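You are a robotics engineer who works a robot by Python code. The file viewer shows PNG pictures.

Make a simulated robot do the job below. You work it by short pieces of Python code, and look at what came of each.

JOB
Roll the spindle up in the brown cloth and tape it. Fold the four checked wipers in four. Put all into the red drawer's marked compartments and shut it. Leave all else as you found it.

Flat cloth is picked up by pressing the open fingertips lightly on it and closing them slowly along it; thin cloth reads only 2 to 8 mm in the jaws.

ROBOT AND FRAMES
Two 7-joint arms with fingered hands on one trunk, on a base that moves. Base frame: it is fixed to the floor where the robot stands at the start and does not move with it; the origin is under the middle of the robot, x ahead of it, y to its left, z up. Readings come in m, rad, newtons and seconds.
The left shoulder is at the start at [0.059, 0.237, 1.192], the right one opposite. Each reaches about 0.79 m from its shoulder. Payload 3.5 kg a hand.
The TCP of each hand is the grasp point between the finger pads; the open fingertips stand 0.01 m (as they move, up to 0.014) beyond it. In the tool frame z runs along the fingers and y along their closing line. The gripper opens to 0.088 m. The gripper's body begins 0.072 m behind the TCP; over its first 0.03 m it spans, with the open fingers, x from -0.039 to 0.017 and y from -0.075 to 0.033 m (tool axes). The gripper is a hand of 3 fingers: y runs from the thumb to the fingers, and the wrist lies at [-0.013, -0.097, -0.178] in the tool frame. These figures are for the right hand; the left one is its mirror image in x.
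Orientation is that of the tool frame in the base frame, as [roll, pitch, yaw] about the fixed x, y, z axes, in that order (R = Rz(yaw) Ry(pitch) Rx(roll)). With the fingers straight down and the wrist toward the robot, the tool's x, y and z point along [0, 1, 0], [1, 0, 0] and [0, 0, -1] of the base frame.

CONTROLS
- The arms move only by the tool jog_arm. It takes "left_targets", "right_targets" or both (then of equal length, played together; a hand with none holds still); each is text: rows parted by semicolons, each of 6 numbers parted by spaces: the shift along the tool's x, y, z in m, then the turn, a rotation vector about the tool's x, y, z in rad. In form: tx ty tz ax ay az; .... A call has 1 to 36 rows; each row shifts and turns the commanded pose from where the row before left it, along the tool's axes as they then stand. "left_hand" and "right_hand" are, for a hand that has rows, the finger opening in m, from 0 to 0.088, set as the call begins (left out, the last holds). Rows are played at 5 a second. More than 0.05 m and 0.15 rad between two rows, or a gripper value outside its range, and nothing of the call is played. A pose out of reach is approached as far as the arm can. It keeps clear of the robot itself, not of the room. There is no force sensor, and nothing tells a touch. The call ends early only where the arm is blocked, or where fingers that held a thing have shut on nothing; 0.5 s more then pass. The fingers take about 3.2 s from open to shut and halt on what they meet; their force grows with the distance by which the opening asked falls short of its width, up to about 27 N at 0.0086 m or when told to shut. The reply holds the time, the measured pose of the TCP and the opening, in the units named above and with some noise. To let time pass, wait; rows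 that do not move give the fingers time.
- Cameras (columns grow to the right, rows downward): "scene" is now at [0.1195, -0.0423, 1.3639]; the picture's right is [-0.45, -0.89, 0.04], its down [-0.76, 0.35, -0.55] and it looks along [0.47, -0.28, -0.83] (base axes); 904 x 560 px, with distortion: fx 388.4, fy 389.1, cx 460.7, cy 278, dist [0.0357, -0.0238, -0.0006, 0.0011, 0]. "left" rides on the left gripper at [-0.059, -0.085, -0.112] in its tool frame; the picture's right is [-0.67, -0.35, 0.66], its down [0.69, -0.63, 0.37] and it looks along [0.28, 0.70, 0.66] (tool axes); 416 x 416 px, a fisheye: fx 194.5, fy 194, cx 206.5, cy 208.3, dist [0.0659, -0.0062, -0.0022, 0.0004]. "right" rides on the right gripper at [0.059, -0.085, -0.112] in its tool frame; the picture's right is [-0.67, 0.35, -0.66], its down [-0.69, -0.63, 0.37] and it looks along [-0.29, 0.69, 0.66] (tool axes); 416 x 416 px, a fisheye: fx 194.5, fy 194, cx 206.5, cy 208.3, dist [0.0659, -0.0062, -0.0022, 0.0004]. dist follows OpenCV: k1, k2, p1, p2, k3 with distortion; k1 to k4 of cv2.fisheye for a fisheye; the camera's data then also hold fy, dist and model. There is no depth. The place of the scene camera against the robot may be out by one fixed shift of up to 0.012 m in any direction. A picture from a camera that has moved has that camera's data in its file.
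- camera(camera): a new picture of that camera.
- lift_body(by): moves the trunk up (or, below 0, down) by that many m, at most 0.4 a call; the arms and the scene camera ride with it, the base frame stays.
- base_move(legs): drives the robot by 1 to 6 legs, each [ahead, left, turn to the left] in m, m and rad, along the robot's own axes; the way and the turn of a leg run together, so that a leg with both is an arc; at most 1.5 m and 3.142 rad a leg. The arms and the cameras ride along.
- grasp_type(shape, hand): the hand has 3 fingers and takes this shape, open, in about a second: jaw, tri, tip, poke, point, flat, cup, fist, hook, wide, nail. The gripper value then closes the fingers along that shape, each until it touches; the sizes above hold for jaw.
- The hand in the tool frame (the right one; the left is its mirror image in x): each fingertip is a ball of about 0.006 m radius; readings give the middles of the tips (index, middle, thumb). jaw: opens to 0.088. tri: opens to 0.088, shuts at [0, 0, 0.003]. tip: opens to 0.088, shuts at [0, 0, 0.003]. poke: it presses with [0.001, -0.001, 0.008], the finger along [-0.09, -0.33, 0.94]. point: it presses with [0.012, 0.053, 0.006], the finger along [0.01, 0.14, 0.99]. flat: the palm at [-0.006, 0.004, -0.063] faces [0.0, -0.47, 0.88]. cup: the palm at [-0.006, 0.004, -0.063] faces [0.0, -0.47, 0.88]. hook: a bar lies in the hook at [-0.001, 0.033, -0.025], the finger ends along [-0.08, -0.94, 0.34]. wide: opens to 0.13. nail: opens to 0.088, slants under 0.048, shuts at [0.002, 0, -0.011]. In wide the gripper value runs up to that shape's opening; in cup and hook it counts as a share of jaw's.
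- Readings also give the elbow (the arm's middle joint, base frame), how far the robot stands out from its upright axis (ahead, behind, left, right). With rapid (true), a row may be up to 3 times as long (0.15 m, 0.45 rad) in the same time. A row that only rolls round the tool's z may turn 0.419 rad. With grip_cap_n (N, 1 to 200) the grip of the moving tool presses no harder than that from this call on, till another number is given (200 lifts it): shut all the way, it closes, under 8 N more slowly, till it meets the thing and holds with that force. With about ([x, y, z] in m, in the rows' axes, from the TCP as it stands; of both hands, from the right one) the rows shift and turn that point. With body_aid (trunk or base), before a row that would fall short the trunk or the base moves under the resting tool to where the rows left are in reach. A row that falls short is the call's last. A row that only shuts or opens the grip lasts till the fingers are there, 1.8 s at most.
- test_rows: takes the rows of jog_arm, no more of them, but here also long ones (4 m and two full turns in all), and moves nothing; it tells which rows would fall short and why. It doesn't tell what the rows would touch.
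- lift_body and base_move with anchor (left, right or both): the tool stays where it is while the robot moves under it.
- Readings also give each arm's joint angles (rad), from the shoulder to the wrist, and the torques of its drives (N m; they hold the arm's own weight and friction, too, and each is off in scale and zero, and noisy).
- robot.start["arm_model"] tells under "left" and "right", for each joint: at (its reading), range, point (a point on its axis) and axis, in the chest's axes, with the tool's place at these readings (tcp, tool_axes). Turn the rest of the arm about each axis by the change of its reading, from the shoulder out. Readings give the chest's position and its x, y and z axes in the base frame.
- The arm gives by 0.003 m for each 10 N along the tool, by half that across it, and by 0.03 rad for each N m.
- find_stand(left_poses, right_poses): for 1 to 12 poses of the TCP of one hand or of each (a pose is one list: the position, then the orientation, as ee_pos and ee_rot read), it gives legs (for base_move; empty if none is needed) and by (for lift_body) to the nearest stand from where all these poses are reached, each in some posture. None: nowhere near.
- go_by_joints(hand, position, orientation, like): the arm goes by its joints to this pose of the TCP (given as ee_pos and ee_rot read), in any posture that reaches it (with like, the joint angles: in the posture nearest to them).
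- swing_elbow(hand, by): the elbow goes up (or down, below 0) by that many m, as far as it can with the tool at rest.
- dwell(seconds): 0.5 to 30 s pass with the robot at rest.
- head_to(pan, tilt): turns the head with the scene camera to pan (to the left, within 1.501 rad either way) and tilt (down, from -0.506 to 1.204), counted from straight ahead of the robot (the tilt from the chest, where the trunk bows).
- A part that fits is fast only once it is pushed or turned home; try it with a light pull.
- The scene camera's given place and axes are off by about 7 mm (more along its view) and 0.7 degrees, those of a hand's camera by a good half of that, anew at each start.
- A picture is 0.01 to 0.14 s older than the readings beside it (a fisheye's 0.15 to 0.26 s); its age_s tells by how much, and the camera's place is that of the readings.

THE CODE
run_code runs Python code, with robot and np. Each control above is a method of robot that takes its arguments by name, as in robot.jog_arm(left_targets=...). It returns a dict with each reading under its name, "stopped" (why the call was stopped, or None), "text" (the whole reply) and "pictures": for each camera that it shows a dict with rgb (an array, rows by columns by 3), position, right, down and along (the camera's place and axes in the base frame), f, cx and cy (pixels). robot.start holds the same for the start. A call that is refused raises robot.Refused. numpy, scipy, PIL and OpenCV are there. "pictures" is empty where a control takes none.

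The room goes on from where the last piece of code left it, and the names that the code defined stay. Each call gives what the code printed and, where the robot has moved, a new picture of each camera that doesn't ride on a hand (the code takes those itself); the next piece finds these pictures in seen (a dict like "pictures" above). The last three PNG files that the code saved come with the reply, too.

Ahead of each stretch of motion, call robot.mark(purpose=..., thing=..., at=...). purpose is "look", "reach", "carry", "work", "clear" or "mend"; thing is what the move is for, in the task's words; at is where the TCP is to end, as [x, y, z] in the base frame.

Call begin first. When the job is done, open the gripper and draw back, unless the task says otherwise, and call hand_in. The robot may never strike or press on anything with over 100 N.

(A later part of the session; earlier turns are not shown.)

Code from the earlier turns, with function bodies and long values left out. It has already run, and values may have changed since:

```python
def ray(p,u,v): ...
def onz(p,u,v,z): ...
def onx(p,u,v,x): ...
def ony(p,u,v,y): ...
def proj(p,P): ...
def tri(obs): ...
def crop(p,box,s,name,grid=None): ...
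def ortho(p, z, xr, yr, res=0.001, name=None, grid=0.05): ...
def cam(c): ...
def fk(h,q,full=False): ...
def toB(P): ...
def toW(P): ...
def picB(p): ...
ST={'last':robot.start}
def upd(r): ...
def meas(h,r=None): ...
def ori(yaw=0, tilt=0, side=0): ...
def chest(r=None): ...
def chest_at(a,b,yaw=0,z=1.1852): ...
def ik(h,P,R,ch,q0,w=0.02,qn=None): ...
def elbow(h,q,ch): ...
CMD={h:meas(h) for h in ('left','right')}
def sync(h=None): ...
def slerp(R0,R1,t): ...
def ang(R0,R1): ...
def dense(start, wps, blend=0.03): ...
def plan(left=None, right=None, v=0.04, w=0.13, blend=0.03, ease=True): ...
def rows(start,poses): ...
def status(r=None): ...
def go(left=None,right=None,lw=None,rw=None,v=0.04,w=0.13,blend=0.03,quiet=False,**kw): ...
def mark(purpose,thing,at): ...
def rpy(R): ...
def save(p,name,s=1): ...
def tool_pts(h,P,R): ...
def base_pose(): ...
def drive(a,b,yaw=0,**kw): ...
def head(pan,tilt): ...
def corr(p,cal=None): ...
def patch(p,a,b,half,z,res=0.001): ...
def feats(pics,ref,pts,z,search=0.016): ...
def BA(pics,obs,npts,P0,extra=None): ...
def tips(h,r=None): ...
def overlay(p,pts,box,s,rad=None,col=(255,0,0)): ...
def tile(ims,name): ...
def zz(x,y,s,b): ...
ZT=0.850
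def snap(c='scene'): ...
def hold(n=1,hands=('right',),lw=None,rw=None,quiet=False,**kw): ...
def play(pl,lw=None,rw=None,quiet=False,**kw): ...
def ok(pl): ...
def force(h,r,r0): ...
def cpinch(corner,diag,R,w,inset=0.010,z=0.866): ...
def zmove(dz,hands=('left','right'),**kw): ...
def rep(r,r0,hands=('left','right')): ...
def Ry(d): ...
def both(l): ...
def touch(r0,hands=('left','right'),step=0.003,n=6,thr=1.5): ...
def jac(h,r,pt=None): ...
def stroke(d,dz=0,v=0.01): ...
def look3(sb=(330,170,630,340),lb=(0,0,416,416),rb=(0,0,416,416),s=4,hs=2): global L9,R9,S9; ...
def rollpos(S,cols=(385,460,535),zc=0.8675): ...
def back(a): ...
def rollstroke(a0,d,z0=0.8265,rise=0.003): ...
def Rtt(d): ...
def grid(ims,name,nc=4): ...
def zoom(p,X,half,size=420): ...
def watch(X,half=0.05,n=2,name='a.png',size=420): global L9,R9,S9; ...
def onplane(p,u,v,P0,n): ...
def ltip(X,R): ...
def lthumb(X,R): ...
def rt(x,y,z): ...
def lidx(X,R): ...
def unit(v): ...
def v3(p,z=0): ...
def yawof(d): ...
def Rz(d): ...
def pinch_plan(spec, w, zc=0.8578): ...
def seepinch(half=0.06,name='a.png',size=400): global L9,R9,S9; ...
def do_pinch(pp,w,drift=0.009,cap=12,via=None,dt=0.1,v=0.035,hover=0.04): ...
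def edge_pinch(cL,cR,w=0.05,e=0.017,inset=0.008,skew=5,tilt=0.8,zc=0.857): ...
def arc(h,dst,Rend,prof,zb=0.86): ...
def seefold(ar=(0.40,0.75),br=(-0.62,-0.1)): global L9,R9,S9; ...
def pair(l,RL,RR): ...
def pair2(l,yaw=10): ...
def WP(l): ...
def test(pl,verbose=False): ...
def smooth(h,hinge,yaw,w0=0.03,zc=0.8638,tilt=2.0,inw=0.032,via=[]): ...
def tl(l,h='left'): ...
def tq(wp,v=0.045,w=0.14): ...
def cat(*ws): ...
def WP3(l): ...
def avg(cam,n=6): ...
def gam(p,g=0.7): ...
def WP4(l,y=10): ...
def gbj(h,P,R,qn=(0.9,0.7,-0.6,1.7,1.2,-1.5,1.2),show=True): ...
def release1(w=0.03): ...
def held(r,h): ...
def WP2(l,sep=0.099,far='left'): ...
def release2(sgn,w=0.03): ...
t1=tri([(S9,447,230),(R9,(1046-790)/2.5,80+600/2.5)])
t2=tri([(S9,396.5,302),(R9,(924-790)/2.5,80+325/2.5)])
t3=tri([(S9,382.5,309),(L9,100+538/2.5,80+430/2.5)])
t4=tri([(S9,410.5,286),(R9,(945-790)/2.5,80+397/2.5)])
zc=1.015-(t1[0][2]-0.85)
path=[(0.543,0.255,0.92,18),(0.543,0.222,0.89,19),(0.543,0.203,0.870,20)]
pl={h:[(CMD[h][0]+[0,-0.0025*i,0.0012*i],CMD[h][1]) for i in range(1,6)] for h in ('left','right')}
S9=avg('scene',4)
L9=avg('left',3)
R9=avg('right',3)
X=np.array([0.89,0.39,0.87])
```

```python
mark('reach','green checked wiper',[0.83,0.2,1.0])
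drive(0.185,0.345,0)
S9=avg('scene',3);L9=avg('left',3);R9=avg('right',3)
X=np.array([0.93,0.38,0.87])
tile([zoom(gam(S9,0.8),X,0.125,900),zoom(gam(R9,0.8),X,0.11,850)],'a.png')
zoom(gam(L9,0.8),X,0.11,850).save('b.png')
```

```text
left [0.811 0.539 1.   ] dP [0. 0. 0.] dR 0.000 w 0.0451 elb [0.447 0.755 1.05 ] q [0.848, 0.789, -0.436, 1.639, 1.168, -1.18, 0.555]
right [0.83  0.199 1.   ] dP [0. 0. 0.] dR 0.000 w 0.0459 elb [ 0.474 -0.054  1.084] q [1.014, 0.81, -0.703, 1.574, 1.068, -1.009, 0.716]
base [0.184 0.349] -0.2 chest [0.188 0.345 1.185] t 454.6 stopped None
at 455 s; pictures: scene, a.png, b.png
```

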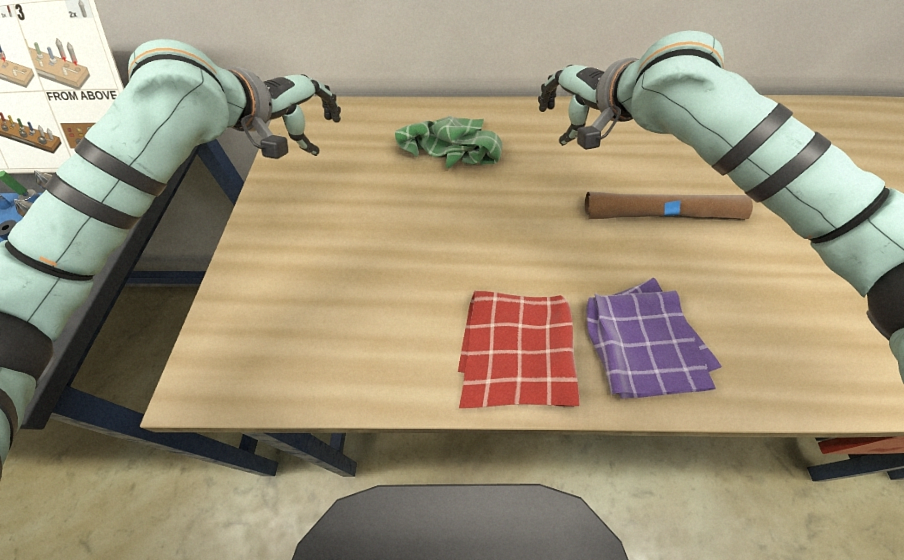

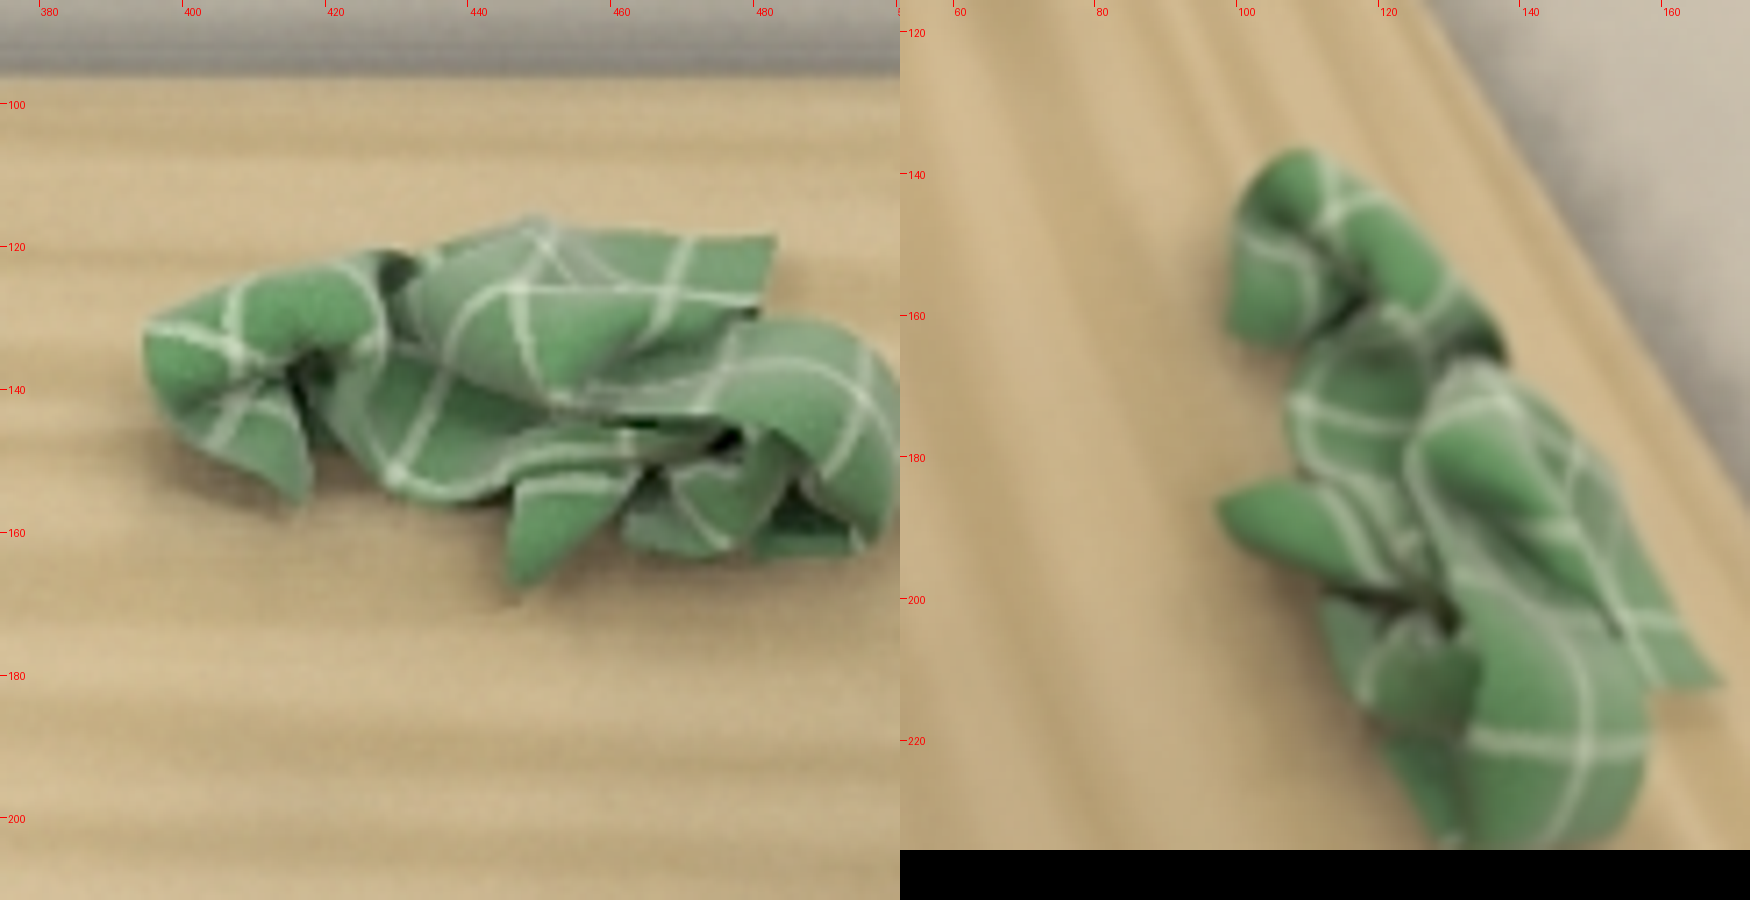

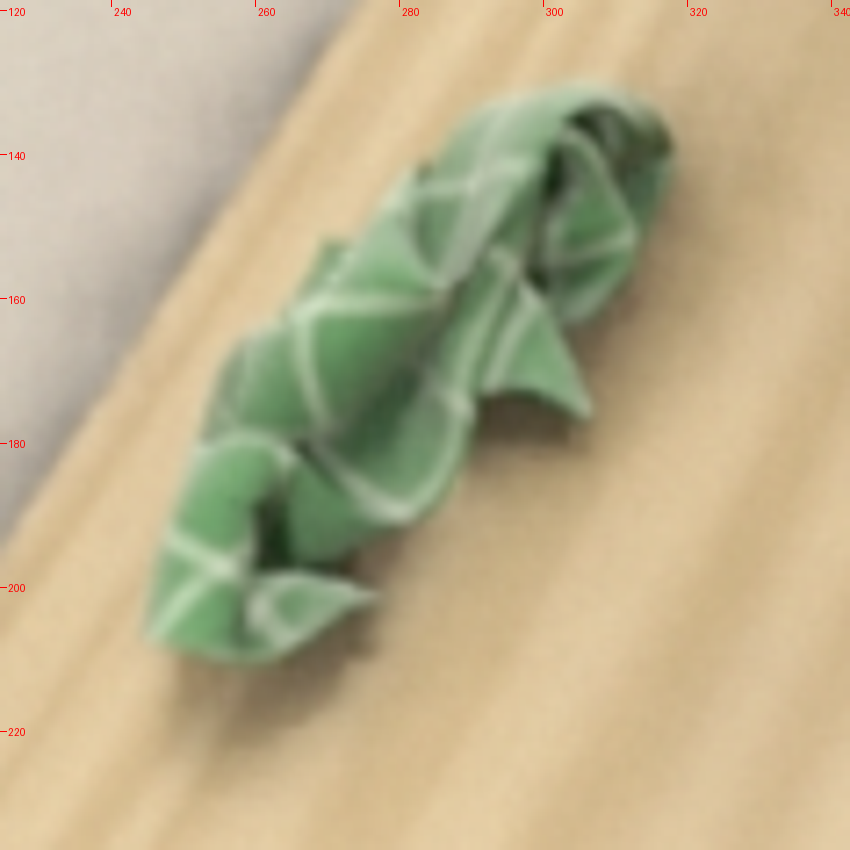

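```python
print('A tip',tri([(S9,416.7,156.5),(L9,277.5,201.3),(R9,99.5,163)]))
print('A tip LS',tri([(S9,416.7,156.5),(L9,277.5,201.3)]))
print('A cross',tri([(S9,408.5,142),(L9,259.5,203)]))
print('A edge1',tri([(S9,403.5,148),(L9,265,208.5),(R9,100,149)]))
print('B tip',tri([(S9,447,168.5),(L9,306.8,176.5),(R9,96.5,187)]))
print('B lineL',tri([(S9,446.5,154),(L9,292,172.5),(R9,110,184)]))
print('B lineR',tri([(S9,462.5,153.5),(L9,298.5,159),(R9,120,197.5)]))
print('C',tri([(S9,483,118.5),(L9,269.5,151.5),(R9,169,212)]))
print('left end',tri([(S9,394.5,131.5),(L9,245,207),(R9,111,137)]))
print('cross near A',tri([(S9,407.5,134.5),(L9,255.5,197.5),(R9,113.5,145)]))
```

```text
A tip (array([0.928, 0.423, 0.857]), [0.0008, 0.001, 0.0002])
A tip LS (array([0.929, 0.423, 0.857]), [0.0009, 0.0009])
A cross (array([0.955, 0.439, 0.87 ]), [0.001, 0.001])
A edge1 (array([0.933, 0.447, 0.871]), [0.001, 0.0003, 0.001])
B tip (array([0.893, 0.366, 0.859]), [0.0015, 0.0006, 0.0012])
B lineL (array([0.919, 0.366, 0.868]), [0.0011, 0.0014, 0.0023])
B lineR (array([0.92 , 0.335, 0.87 ]), [0.0003, 0.0005, 0.0003])
C (array([1.042, 0.291, 0.857]), [0.0001, 0.0003, 0.0001])
left end (array([0.955, 0.463, 0.893]), [0.0002, 0.0014, 0.0015])
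cross near A (array([0.948, 0.439, 0.891]), [0.0009, 0.0008, 0.0007])
at 455 s; pictures: none, as the robot has not moved
```

```python
def scoop_poses(h,tip,yaw,tilt=38,w=0.036,adv=0.010,zt=0.8565):
    # thumb starts 8 mm short of tip on the table and ends adv beyond it
    R=ori(yaw,tilt); d=ori(yaw,0)[:,1]
    T0=v3(tip,zt)-d*0.008; T1=v3(tip,zt+0.0005)+d*adv
    P0=T0+R[:,1]*(w/2+0.006)-R[:,2]*0.003; P1=T1+R[:,1]*0.011-R[:,2]*0.003
    return P0,P1,R
sB=scoop_poses('right',(0.894,0.3545),18); sA=scoop_poses('left',(0.930,0.436),-20)
print(sB[:2],sA[:2])
for h,s in (('right',sB),('left',sA)):
    print(h,tq({h:[(s[0]+[-0.02,0,0.04],s[2]),(s[0],s[2]),(s[1],s[2])]}))
print(tq({h:[(s[0]+[-0.02,0,0.04],s[2]),(s[0],s[2]),(s[1],s[2])] for h,s in (('right',sB),('left',sA))}))
```

```text
(array([0.903, 0.357, 0.874]), array([0.91 , 0.36 , 0.866])) (array([0.939, 0.433, 0.874]), array([0.946, 0.43 , 0.866]))
right (7, 'OK')
left (7, 'OK')
(7, 'OK')
at 455 s; pictures: scene
```

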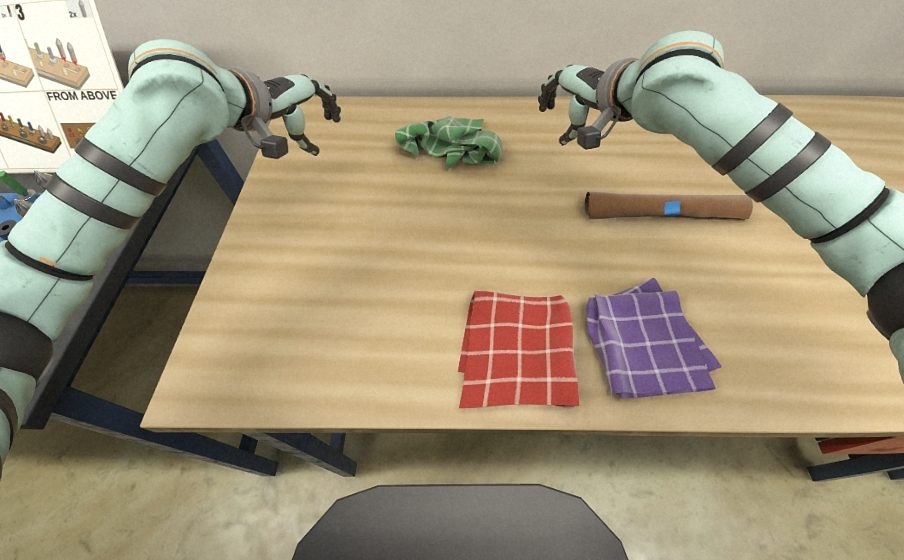

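```python
sB=scoop_poses('right',(0.894,0.3545),19,w=0.032); sA=scoop_poses('left',(0.9295,0.4355),-21,w=0.02,adv=0.009)
mark('reach','green checked wiper',[0.92,0.395,0.873])
wp={h:[(s[0]-s[2][:,2]*0.045+[-0.005,sg*0.015,0],s[2]),(s[0]-s[2][:,2]*0.015,s[2]),(s[0],s[2])] for h,s,sg in (('right',sB,-1),('left',sA,1))}
r=play(ok(plan(**wp,v=[0.035,0.02,0.008],blend=0.01)),lw=0.02,rw=0.032)
S9=snap();L9=snap('left');R9=snap('right')
grid([zoom(gam(p,0.8),X,0.05,450) for X in (sA[0],sB[0]) for p in (S9,L9,R9)],'a.png',3)
```

```text
every row is in reach
left [0.932 0.435 0.869] dP [0.1 0.3 0.2] dR 0.005 w 0.0196 elb [0.497 0.597 1.029] q [1.042, 0.278, -0.658, 0.637, 0.588, -0.066, 0.234]
right [0.9   0.357 0.872] dP [-1.   0.5 -0.3] dR 0.005 w 0.0308 elb [0.479 0.147 1.007] q [0.99, 0.061, -0.524, 0.752, -0.3, -0.326, 1.018]
base [0.184 0.349] -0.2 chest [0.187 0.345 1.185] t 457.0 stopped None
at 457 s; pictures: scene, a.png
```

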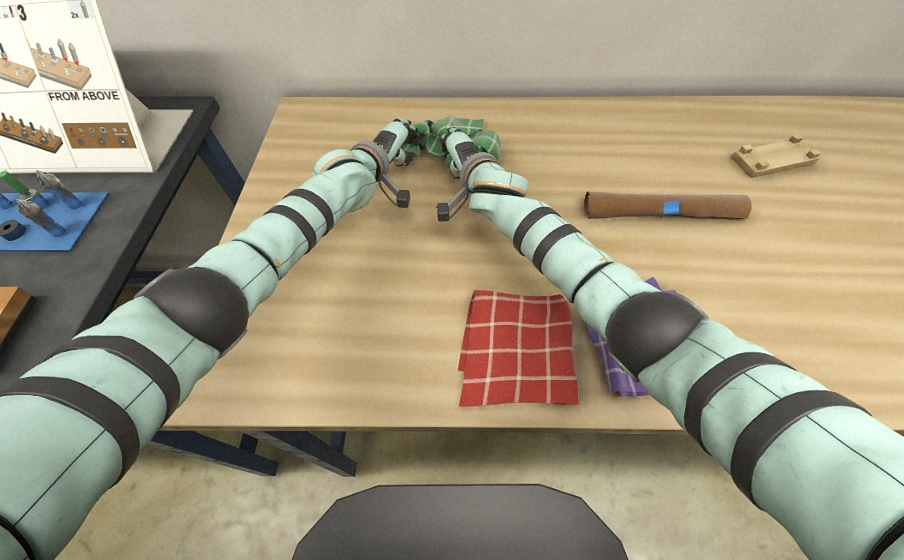

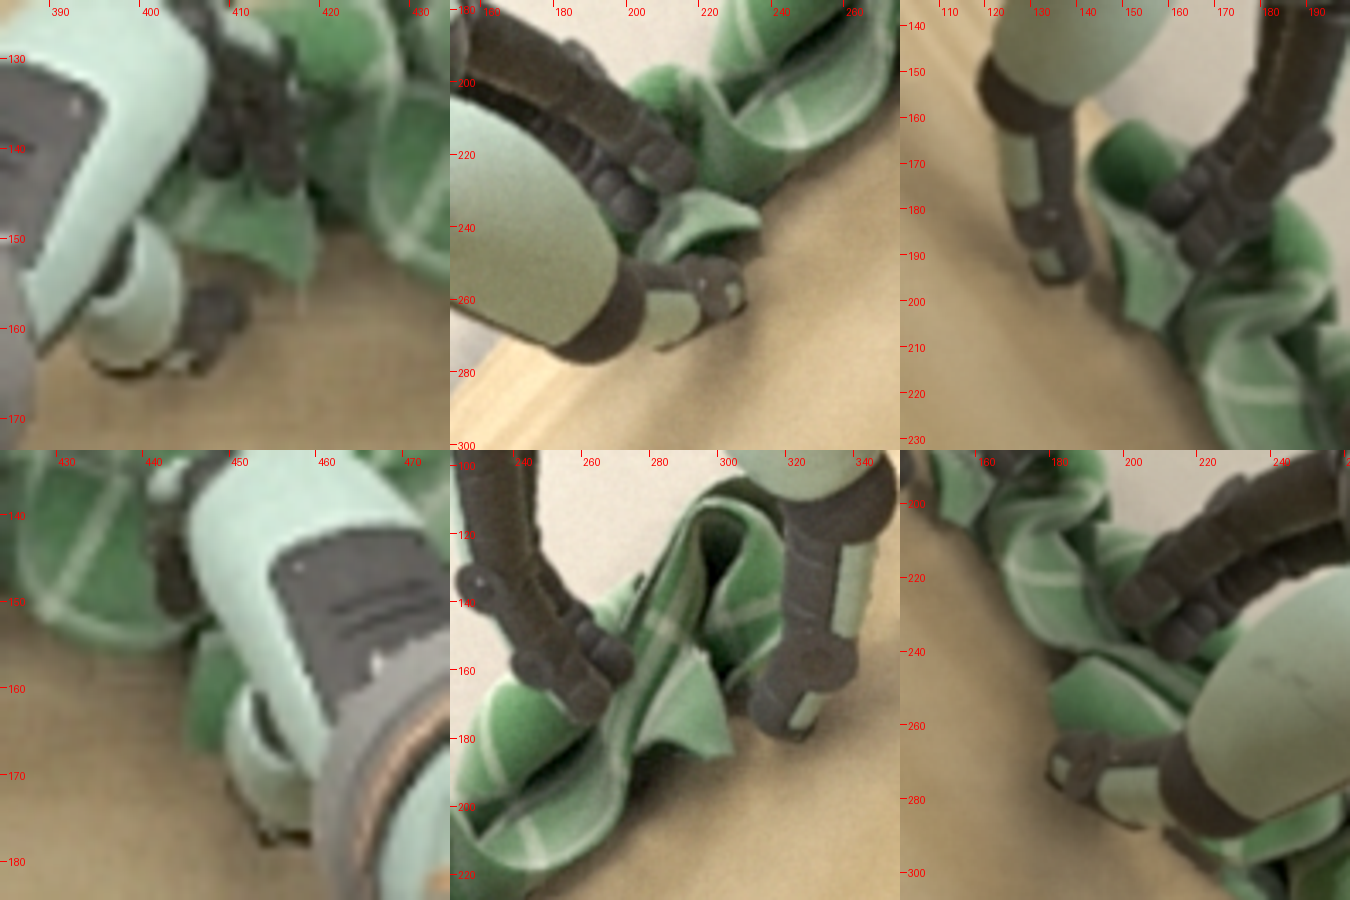

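```python
mark('work','green checked wiper',[0.92,0.395,0.866])
eA=sA[1]+ori(-21,0)[:,1]*0.003
pl={'left':[(sA[0]+(eA-sA[0])*s,sA[2]) for s in (0.6,0.9,1,1,1,1,1,1)],'right':[(sB[0]+(sB[1]-sB[0])*s,sB[2]) for s in (0.2,0.4,0.6,0.8,1,1,1,1)]}
r=play(pl,lw=0.0,rw=0.0,quiet=True); print(r['left_fingertips'],r['right_fingertips'],r['left_width'],r['right_width'])
r=go(left=[(eA+[-0.003,0.003,0.02],sA[2]),([0.89,0.46,0.92],ori(-21,30))],right=[(sB[1]+[-0.003,-0.003,0.02],sB[2]),([0.865,0.32,0.92],ori(19,30))],v=[0.012,0.022])
print(r['left_fingertips'],r['right_fingertips'],r['left_width'],r['right_width'])
S9=snap();L9=snap('left');R9=snap('right')
X=np.array([0.89,0.39,0.90])
tile([zoom(gam(p,0.8),X,0.13,590) for p in (S9,L9,R9)],'a.png')
```

```text
[[-0.0019, 0.0032, 0.0033], [0.0096, 0.0013, 0.004], [0.002, -0.0063, 0.0032]] [[0.0046, 0.0037, 0.0041], [-0.0089, 0.0021, 0.0051], [0.0005, -0.0082, 0.0027]] 0.0 0.0
left [0.89  0.461 0.919] dP [ 0.   0.5 -0.5] dR 0.004 w 0.0 elb [0.478 0.674 1.026] q [0.937, 0.515, -0.663, 1.201, 0.604, -0.599, 0.618]
right [0.865 0.319 0.92 ] dP [ 0.3 -1.5  0.1] dR 0.003 w 0.0 elb [0.481 0.067 1.01 ] q [0.946, 0.335, -0.688, 1.255, 0.326, -0.794, 0.922]
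base [0.184 0.349] -0.2 chest [0.188 0.345 1.185] t 461.8 stopped None
[[-0.0019, 0.0032, 0.0033], [0.0096, 0.0013, 0.004], [0.0013, -0.0059, 0.0029]] [[0.0061, 0.0025, 0.0038], [-0.0091, 0.0027, 0.0044], [0.0004, -0.0082, 0.0033]] 0.0 0.0
at 463 s; pictures: scene, a.png
```

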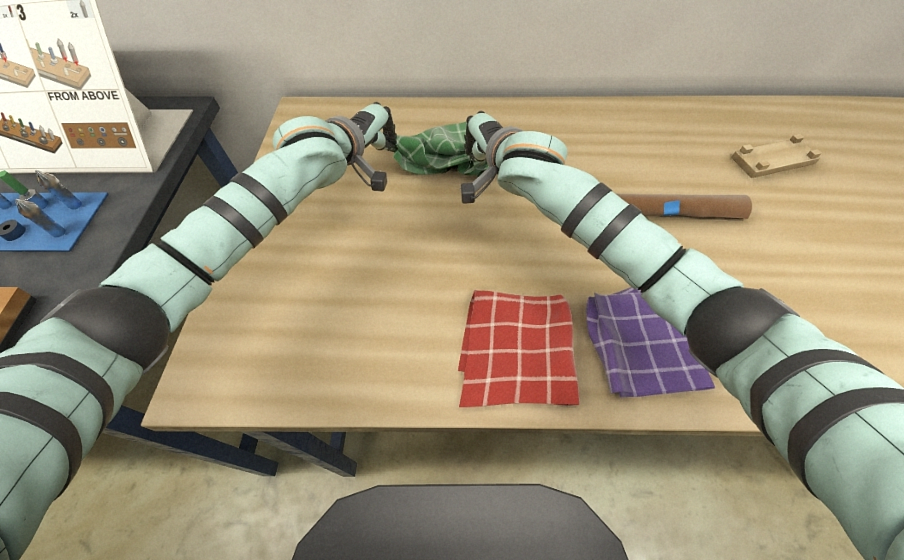

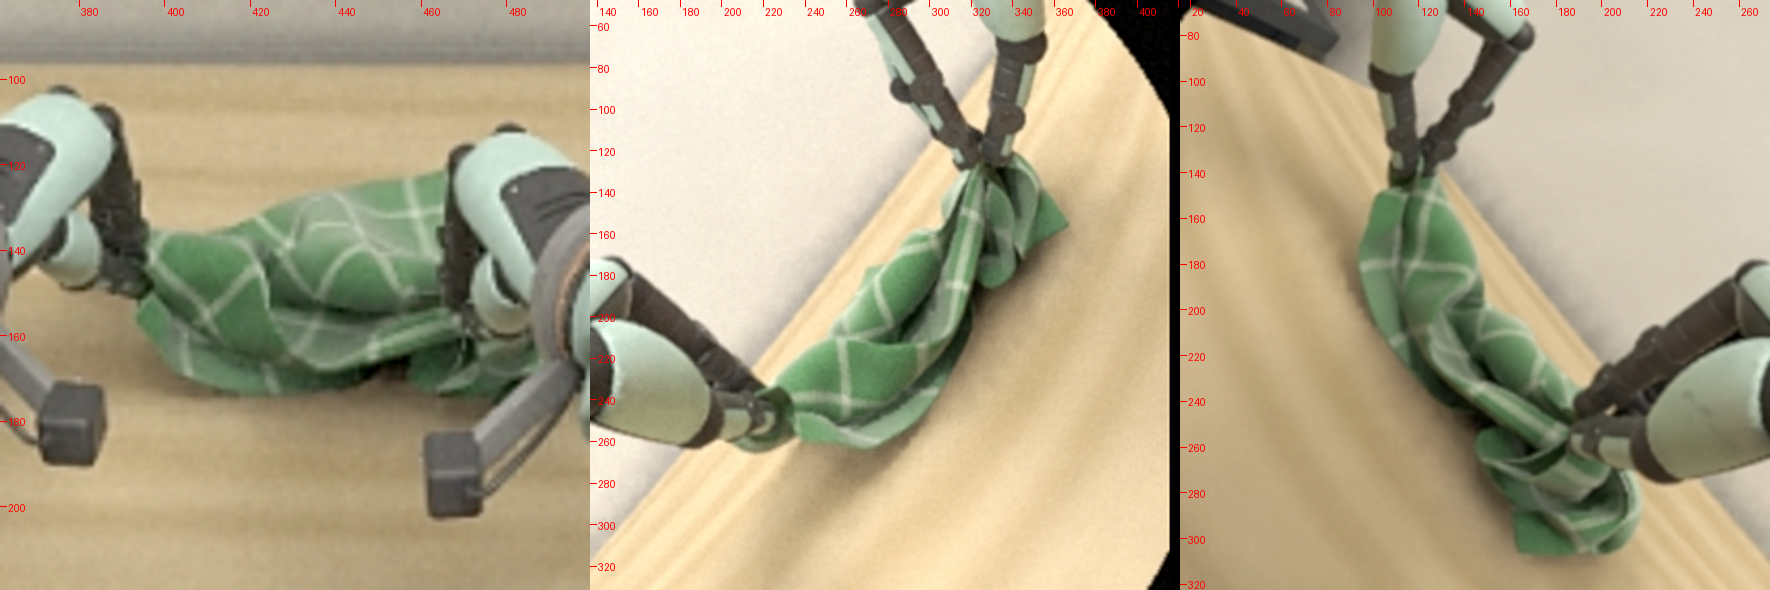

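```python
mark('work','green checked wiper',[0.72,0.36,1.17])
r=play(ok(plan(left=[([0.84,0.455,1.05],ori(-15,20,-8)),([0.72,0.44,1.18],ori(-8,5,-18))],right=[([0.83,0.30,1.05],ori(14,20,4)),([0.72,0.28,1.18],ori(8,5,10))],v=0.04)))
print([round(held(r,h),4) for h in ('left','right')])
S9=snap();L9=snap('left');R9=snap('right')
X=np.array([0.72,0.36,1.06])
tile([zoom(gam(S9,0.8),X,0.2,700),overlay(gam(L9,0.8),[],(130,60,416,346),1.9),overlay(gam(R9,0.8),[],(0,100,286,386),1.9)],'a.png')
```

```text
every row is in reach
left [0.72  0.441 1.18 ] dP [-0.2  0.8  0.2] dR 0.003 w 0.0 elb [0.505 0.732 1.178] q [1.34, 0.862, -0.552, 1.834, 1.714, -1.845, 1.606]
right [0.719 0.279 1.18 ] dP [-0.6 -1.2  0.4] dR 0.005 w 0.0 elb [0.532 0.033 1.142] q [1.328, 0.557, -0.4, 1.794, 1.672, -2.313, 1.735]
base [0.184 0.349] -0.2 chest [0.187 0.345 1.185] t 465.3 stopped None
[np.float64(0.0081), np.float64(0.0108)]
at 466 s; pictures: scene, a.png
```

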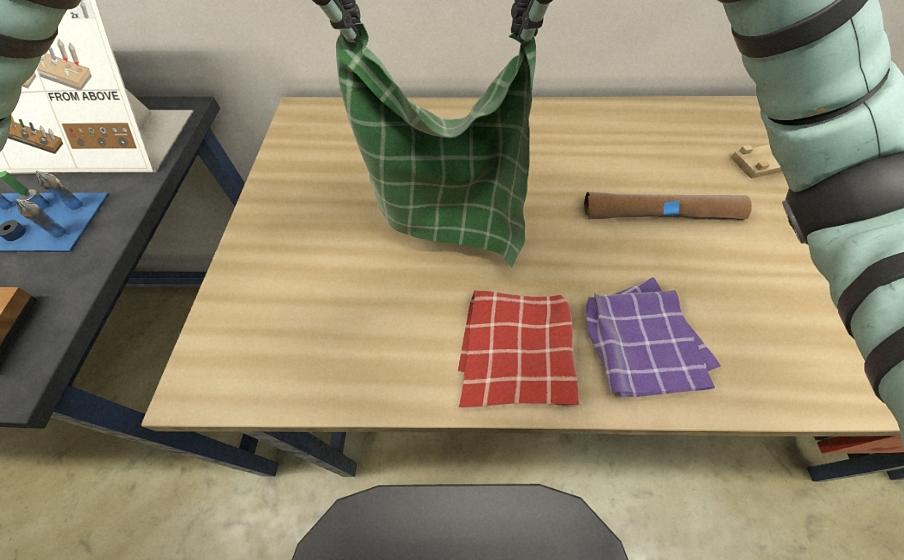

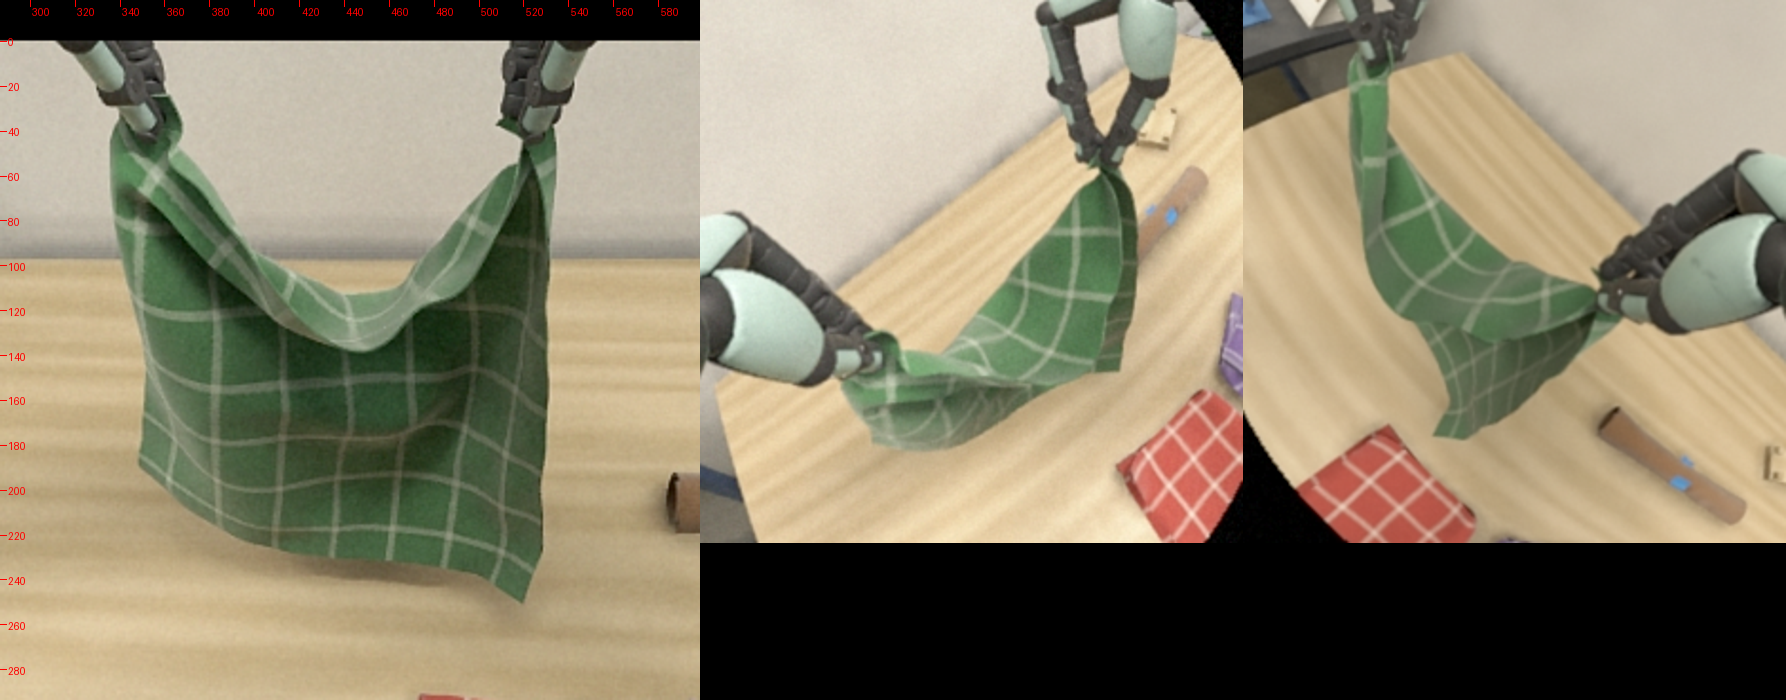

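```python
mark('carry','green checked wiper',[0.52,-0.19,1.2])
r=play(ok(plan(left=[([0.65,0.476,1.195],ori(0,-4,-32))],right=[([0.65,0.222,1.195],ori(8,-4,32))],v=0.03)),quiet=True)
drive(0.055,-0.19,0)
print([round(held(ST['last'],h),4) for h in ('left','right')])
upd(robot.dwell(seconds=0.6))
S9=snap();L9=snap('left');R9=snap('right')
crop(S9,(270,30,640,310),3.5,'a.png',20)
tile([overlay(L9,[],(130,100,416,386),2.6),overlay(R9,[],(0,100,286,386),2.6)],'b.png')
```

```text
every row is in reach
left [ 0.521 -0.069  1.196] dP [0. 0. 0.] dR 0.000 w 0.0 elb [0.331 0.25  1.185] q [1.225, 1.101, -0.417, 2.058, 1.972, -1.791, 1.901]
right [ 0.521 -0.324  1.196] dP [0. 0. 0.] dR 0.000 w 0.0 elb [ 0.363 -0.595  1.121] q [1.129, 0.791, -0.152, 1.997, 2.065, -2.183, 1.902]
base [ 0.053 -0.201] -0.2 chest [ 0.059 -0.2    1.184] t 472.5 stopped None
[np.float64(0.0078), np.float64(0.0108)]
at 474 s; pictures: scene, a.png, b.png
```

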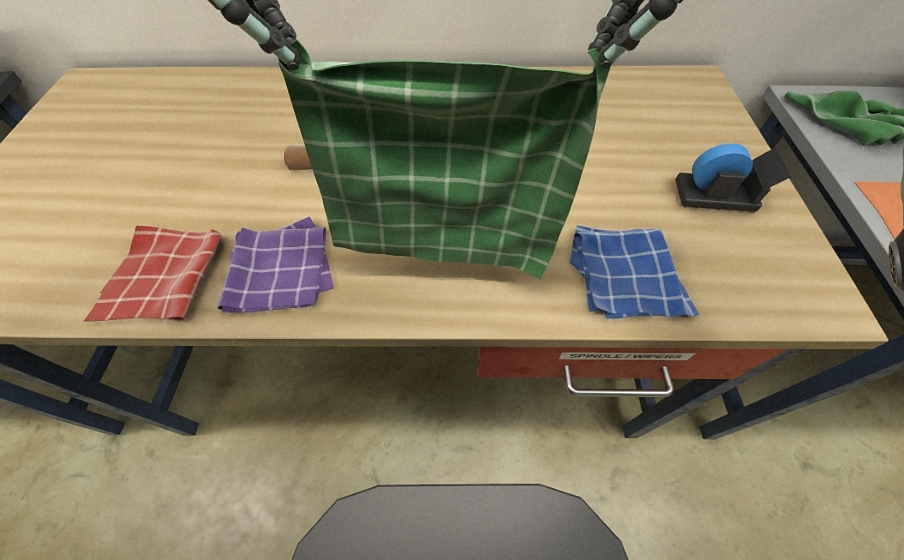

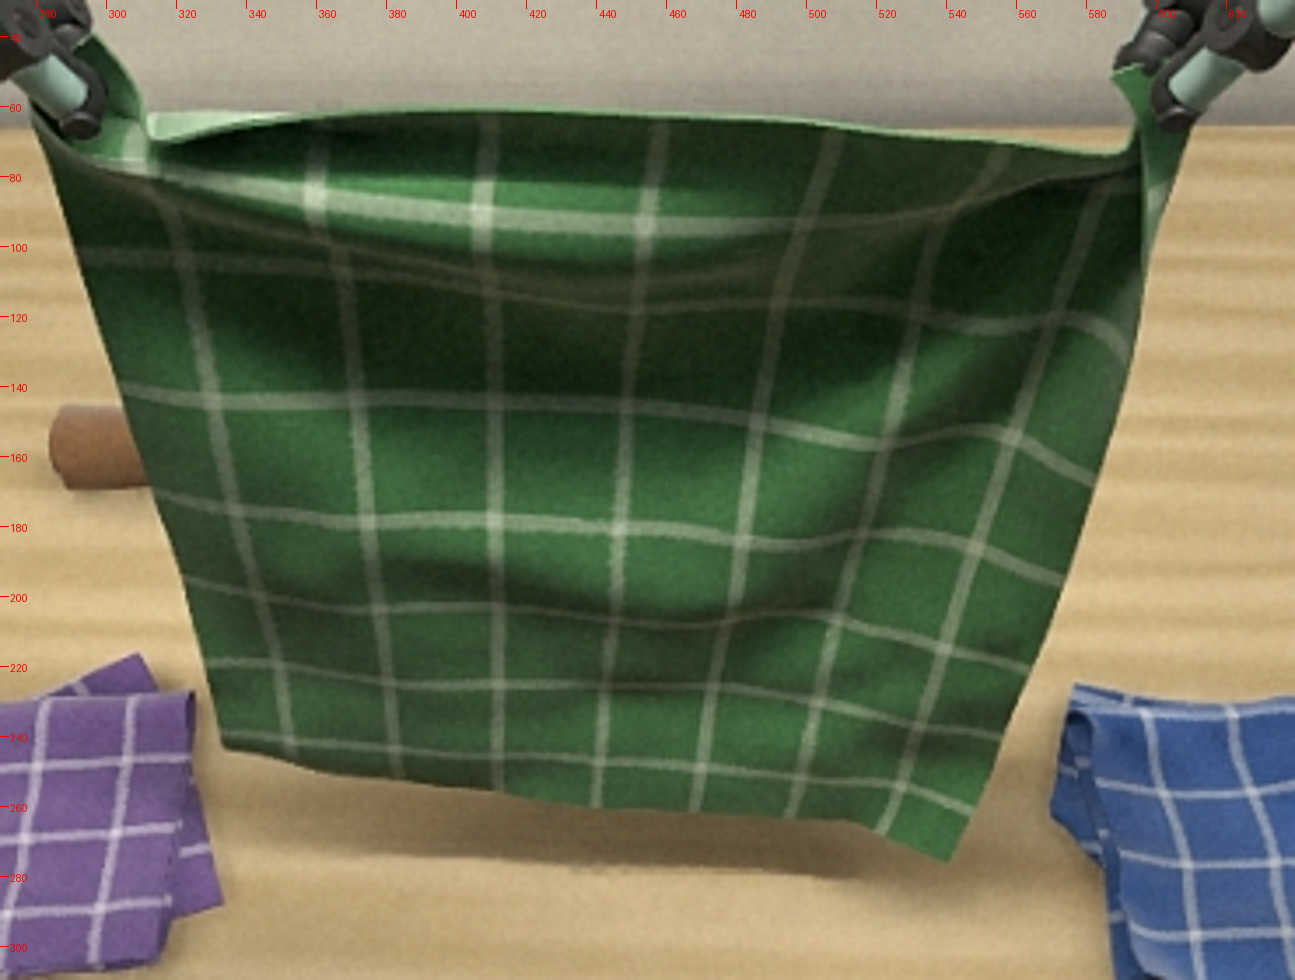

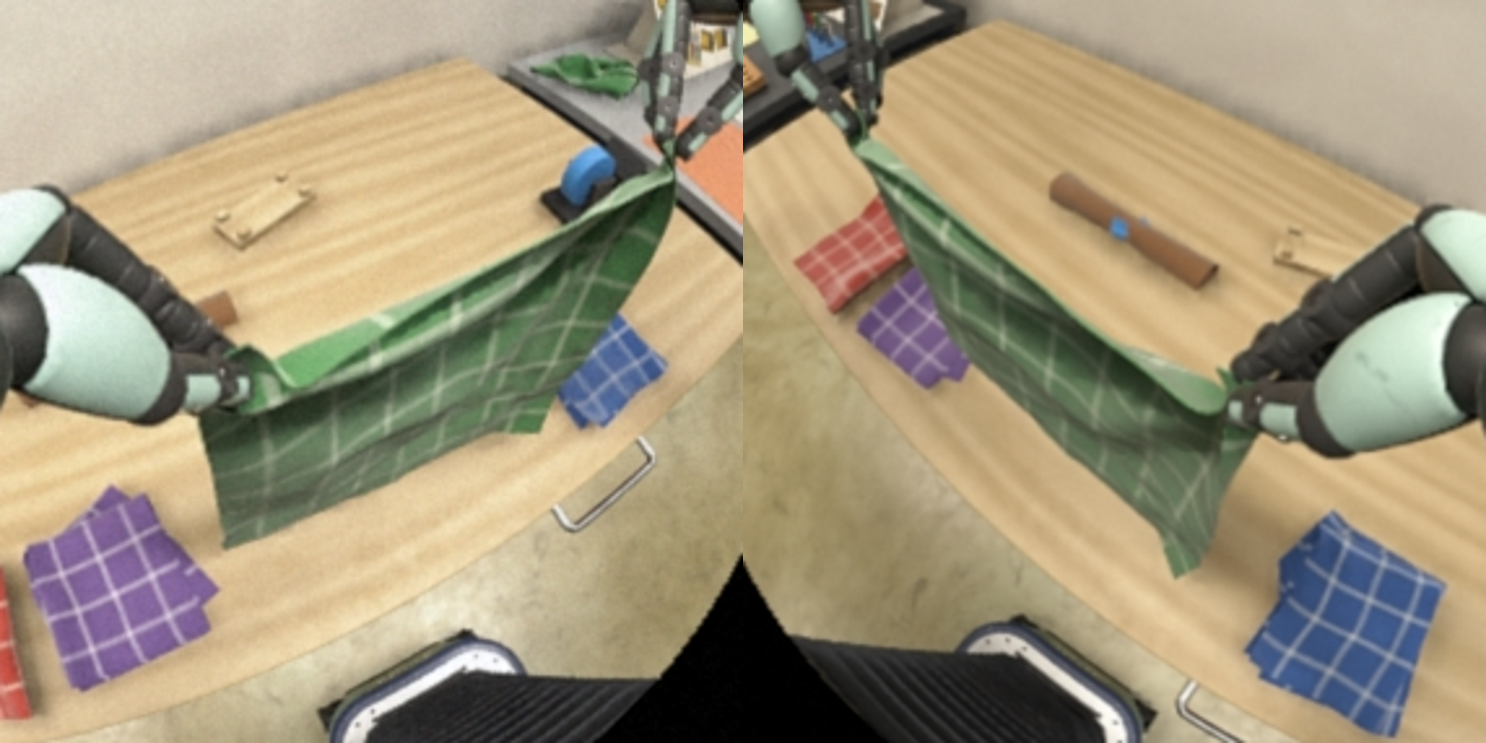

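```python
bL,bR=-0.057,-0.324
mark('work','green checked wiper',[0.50,-0.19,0.871])
r=play(ok(plan(**WP3([(0.385,1.17,-24,34,16),(0.395,0.92,-26,35,26),(0.44,0.873,-28,33,28),(0.50,0.870,-28,32,28)]),v=[0.04,0.04,0.022,0.02],blend=0.03)))
print([round(held(r,h),4) for h in ('left','right')])
S9=snap();L9=snap('left');R9=snap('right')
tile([overlay(L9,[],(100,116,400,416),2.6),overlay(R9,[],(16,116,316,416),2.6)],'a.png')
crop(S9,(300,260,600,430),4,'b.png',20)
```

```text
every row is in reach
left [ 0.501 -0.057  0.869] dP [ 0.7  0.5 -1.2] dR 0.005 w 0.0 elb [0.263 0.233 1.011] q [0.607, 0.833, -0.583, 1.859, 1.574, -1.513, 1.527]
right [ 0.5   -0.324  0.87 ] dP [ 0.1  0.5 -0.3] dR 0.005 w 0.0 elb [ 0.278 -0.522  0.948] q [0.602, 0.37, -0.201, 1.625, 1.751, -2.215, 1.171]
base [ 0.053 -0.201] -0.2 chest [ 0.059 -0.199  1.184] t 478.3 stopped None
[np.float64(0.0082), np.float64(0.0021)]
at 479 s; pictures: scene, a.png, b.png
```

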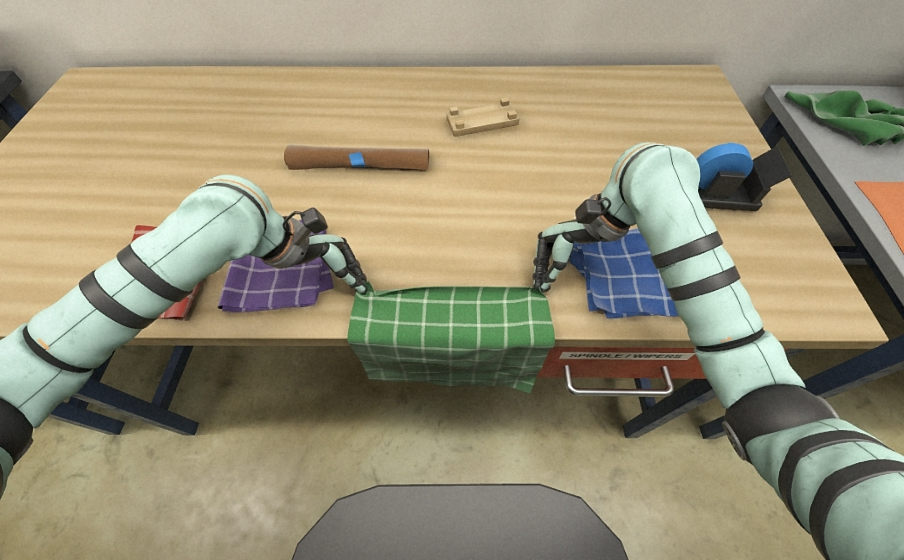

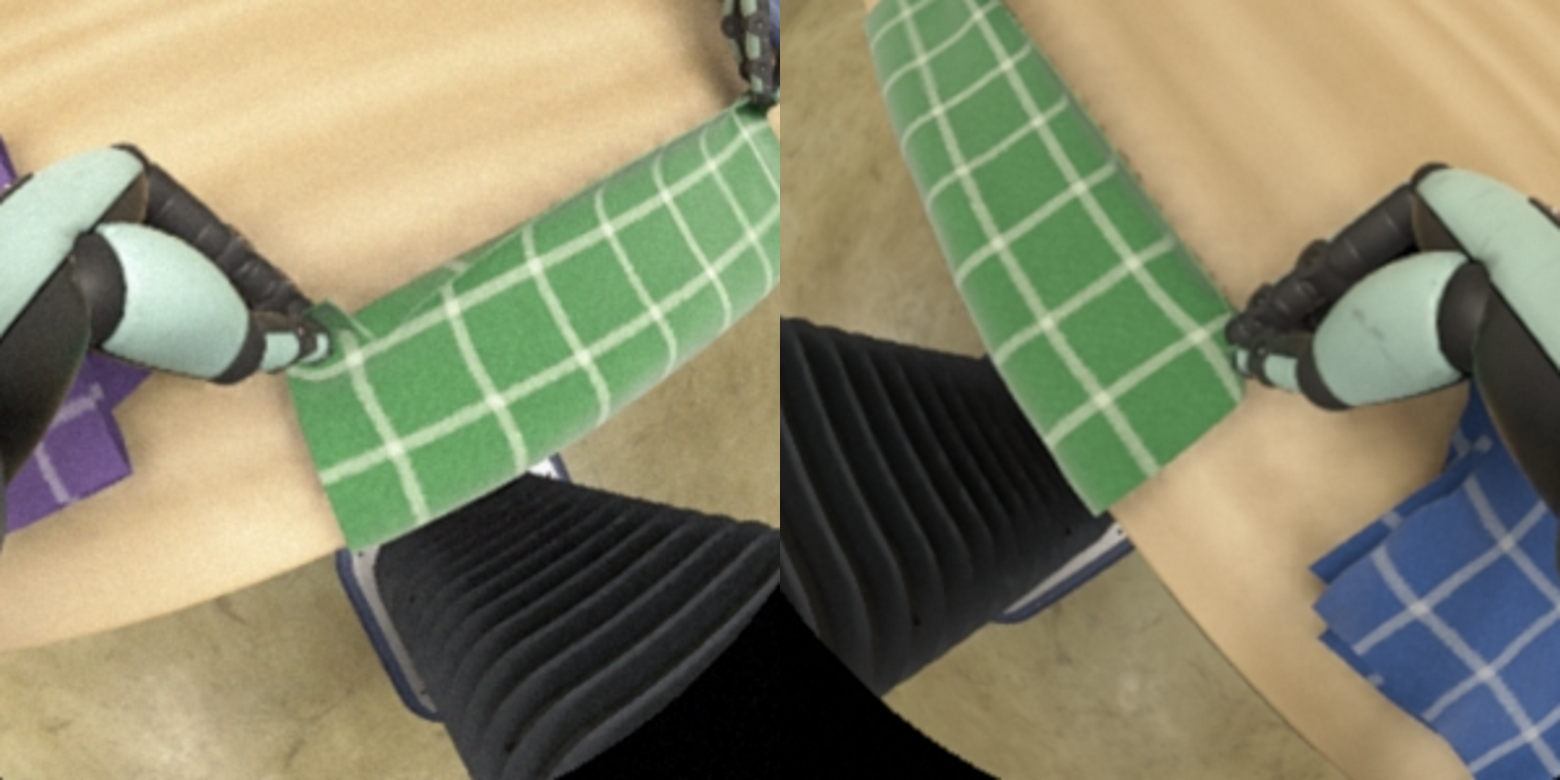

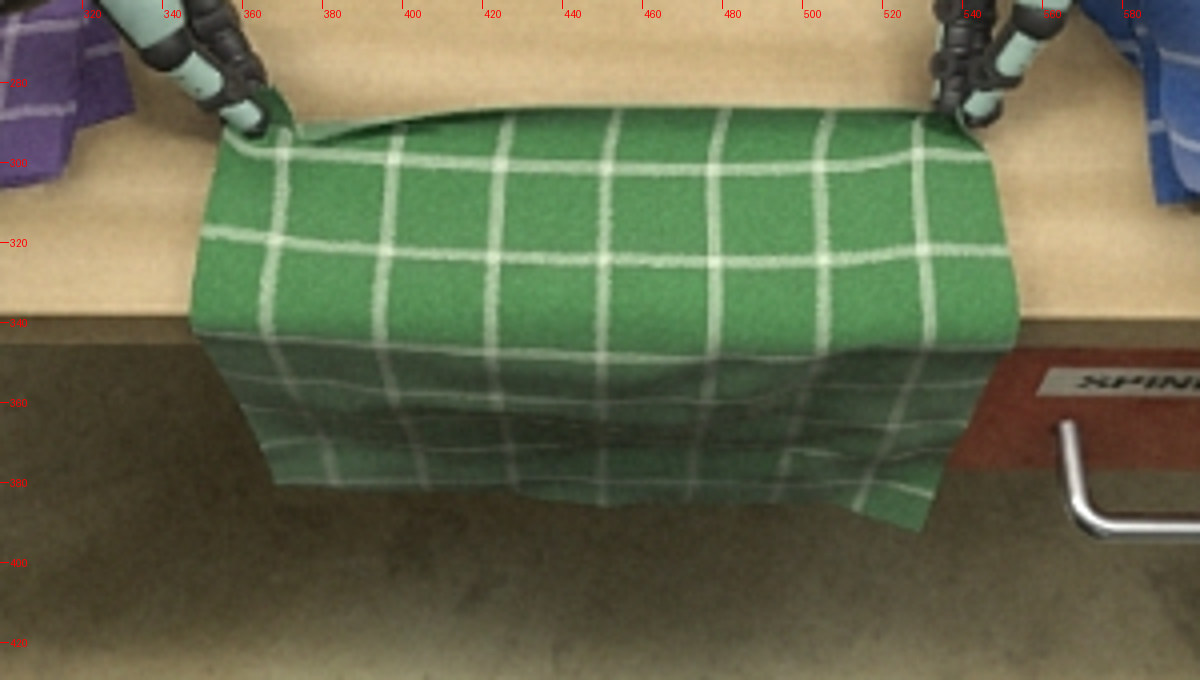

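```python
mark('work','green checked wiper',[0.738,-0.19,0.872])
wp=dict(left=[([0.62,-0.060,0.873],ori(0,-14,-33)),([0.735,-0.060,0.875],ori(0,2,-33))],right=[([0.623,-0.323,0.872],ori(20,-14,32)),([0.738,-0.323,0.874],ori(12,2,32))])
r=play(ok(plan(**wp,v=0.022)))
print([round(held(r,h),4) for h in ('left','right')])
seefold((0.40,0.80),(-0.42,0.04))
```

```text
every row is in reach
left [ 0.736 -0.059  0.873] dP [ 0.8  0.8 -1.9] dR 0.003 w 0.0 elb [0.354 0.124 1.025] q [0.937, 0.482, -0.478, 0.976, 1.295, -0.913, 0.642]
right [ 0.739 -0.322  0.874] dP [0.8 1.2 0. ] dR 0.003 w 0.0 elb [ 0.37  -0.459  1.029] q [1.019, 0.236, 0.04, 0.726, 1.189, -1.196, 0.204]
base [ 0.053 -0.201] -0.2 chest [ 0.061 -0.199  1.184] t 483.1 stopped None
[np.float64(0.0073), np.float64(0.0017)]
at 483 s; pictures: scene, b.png, c.png
```

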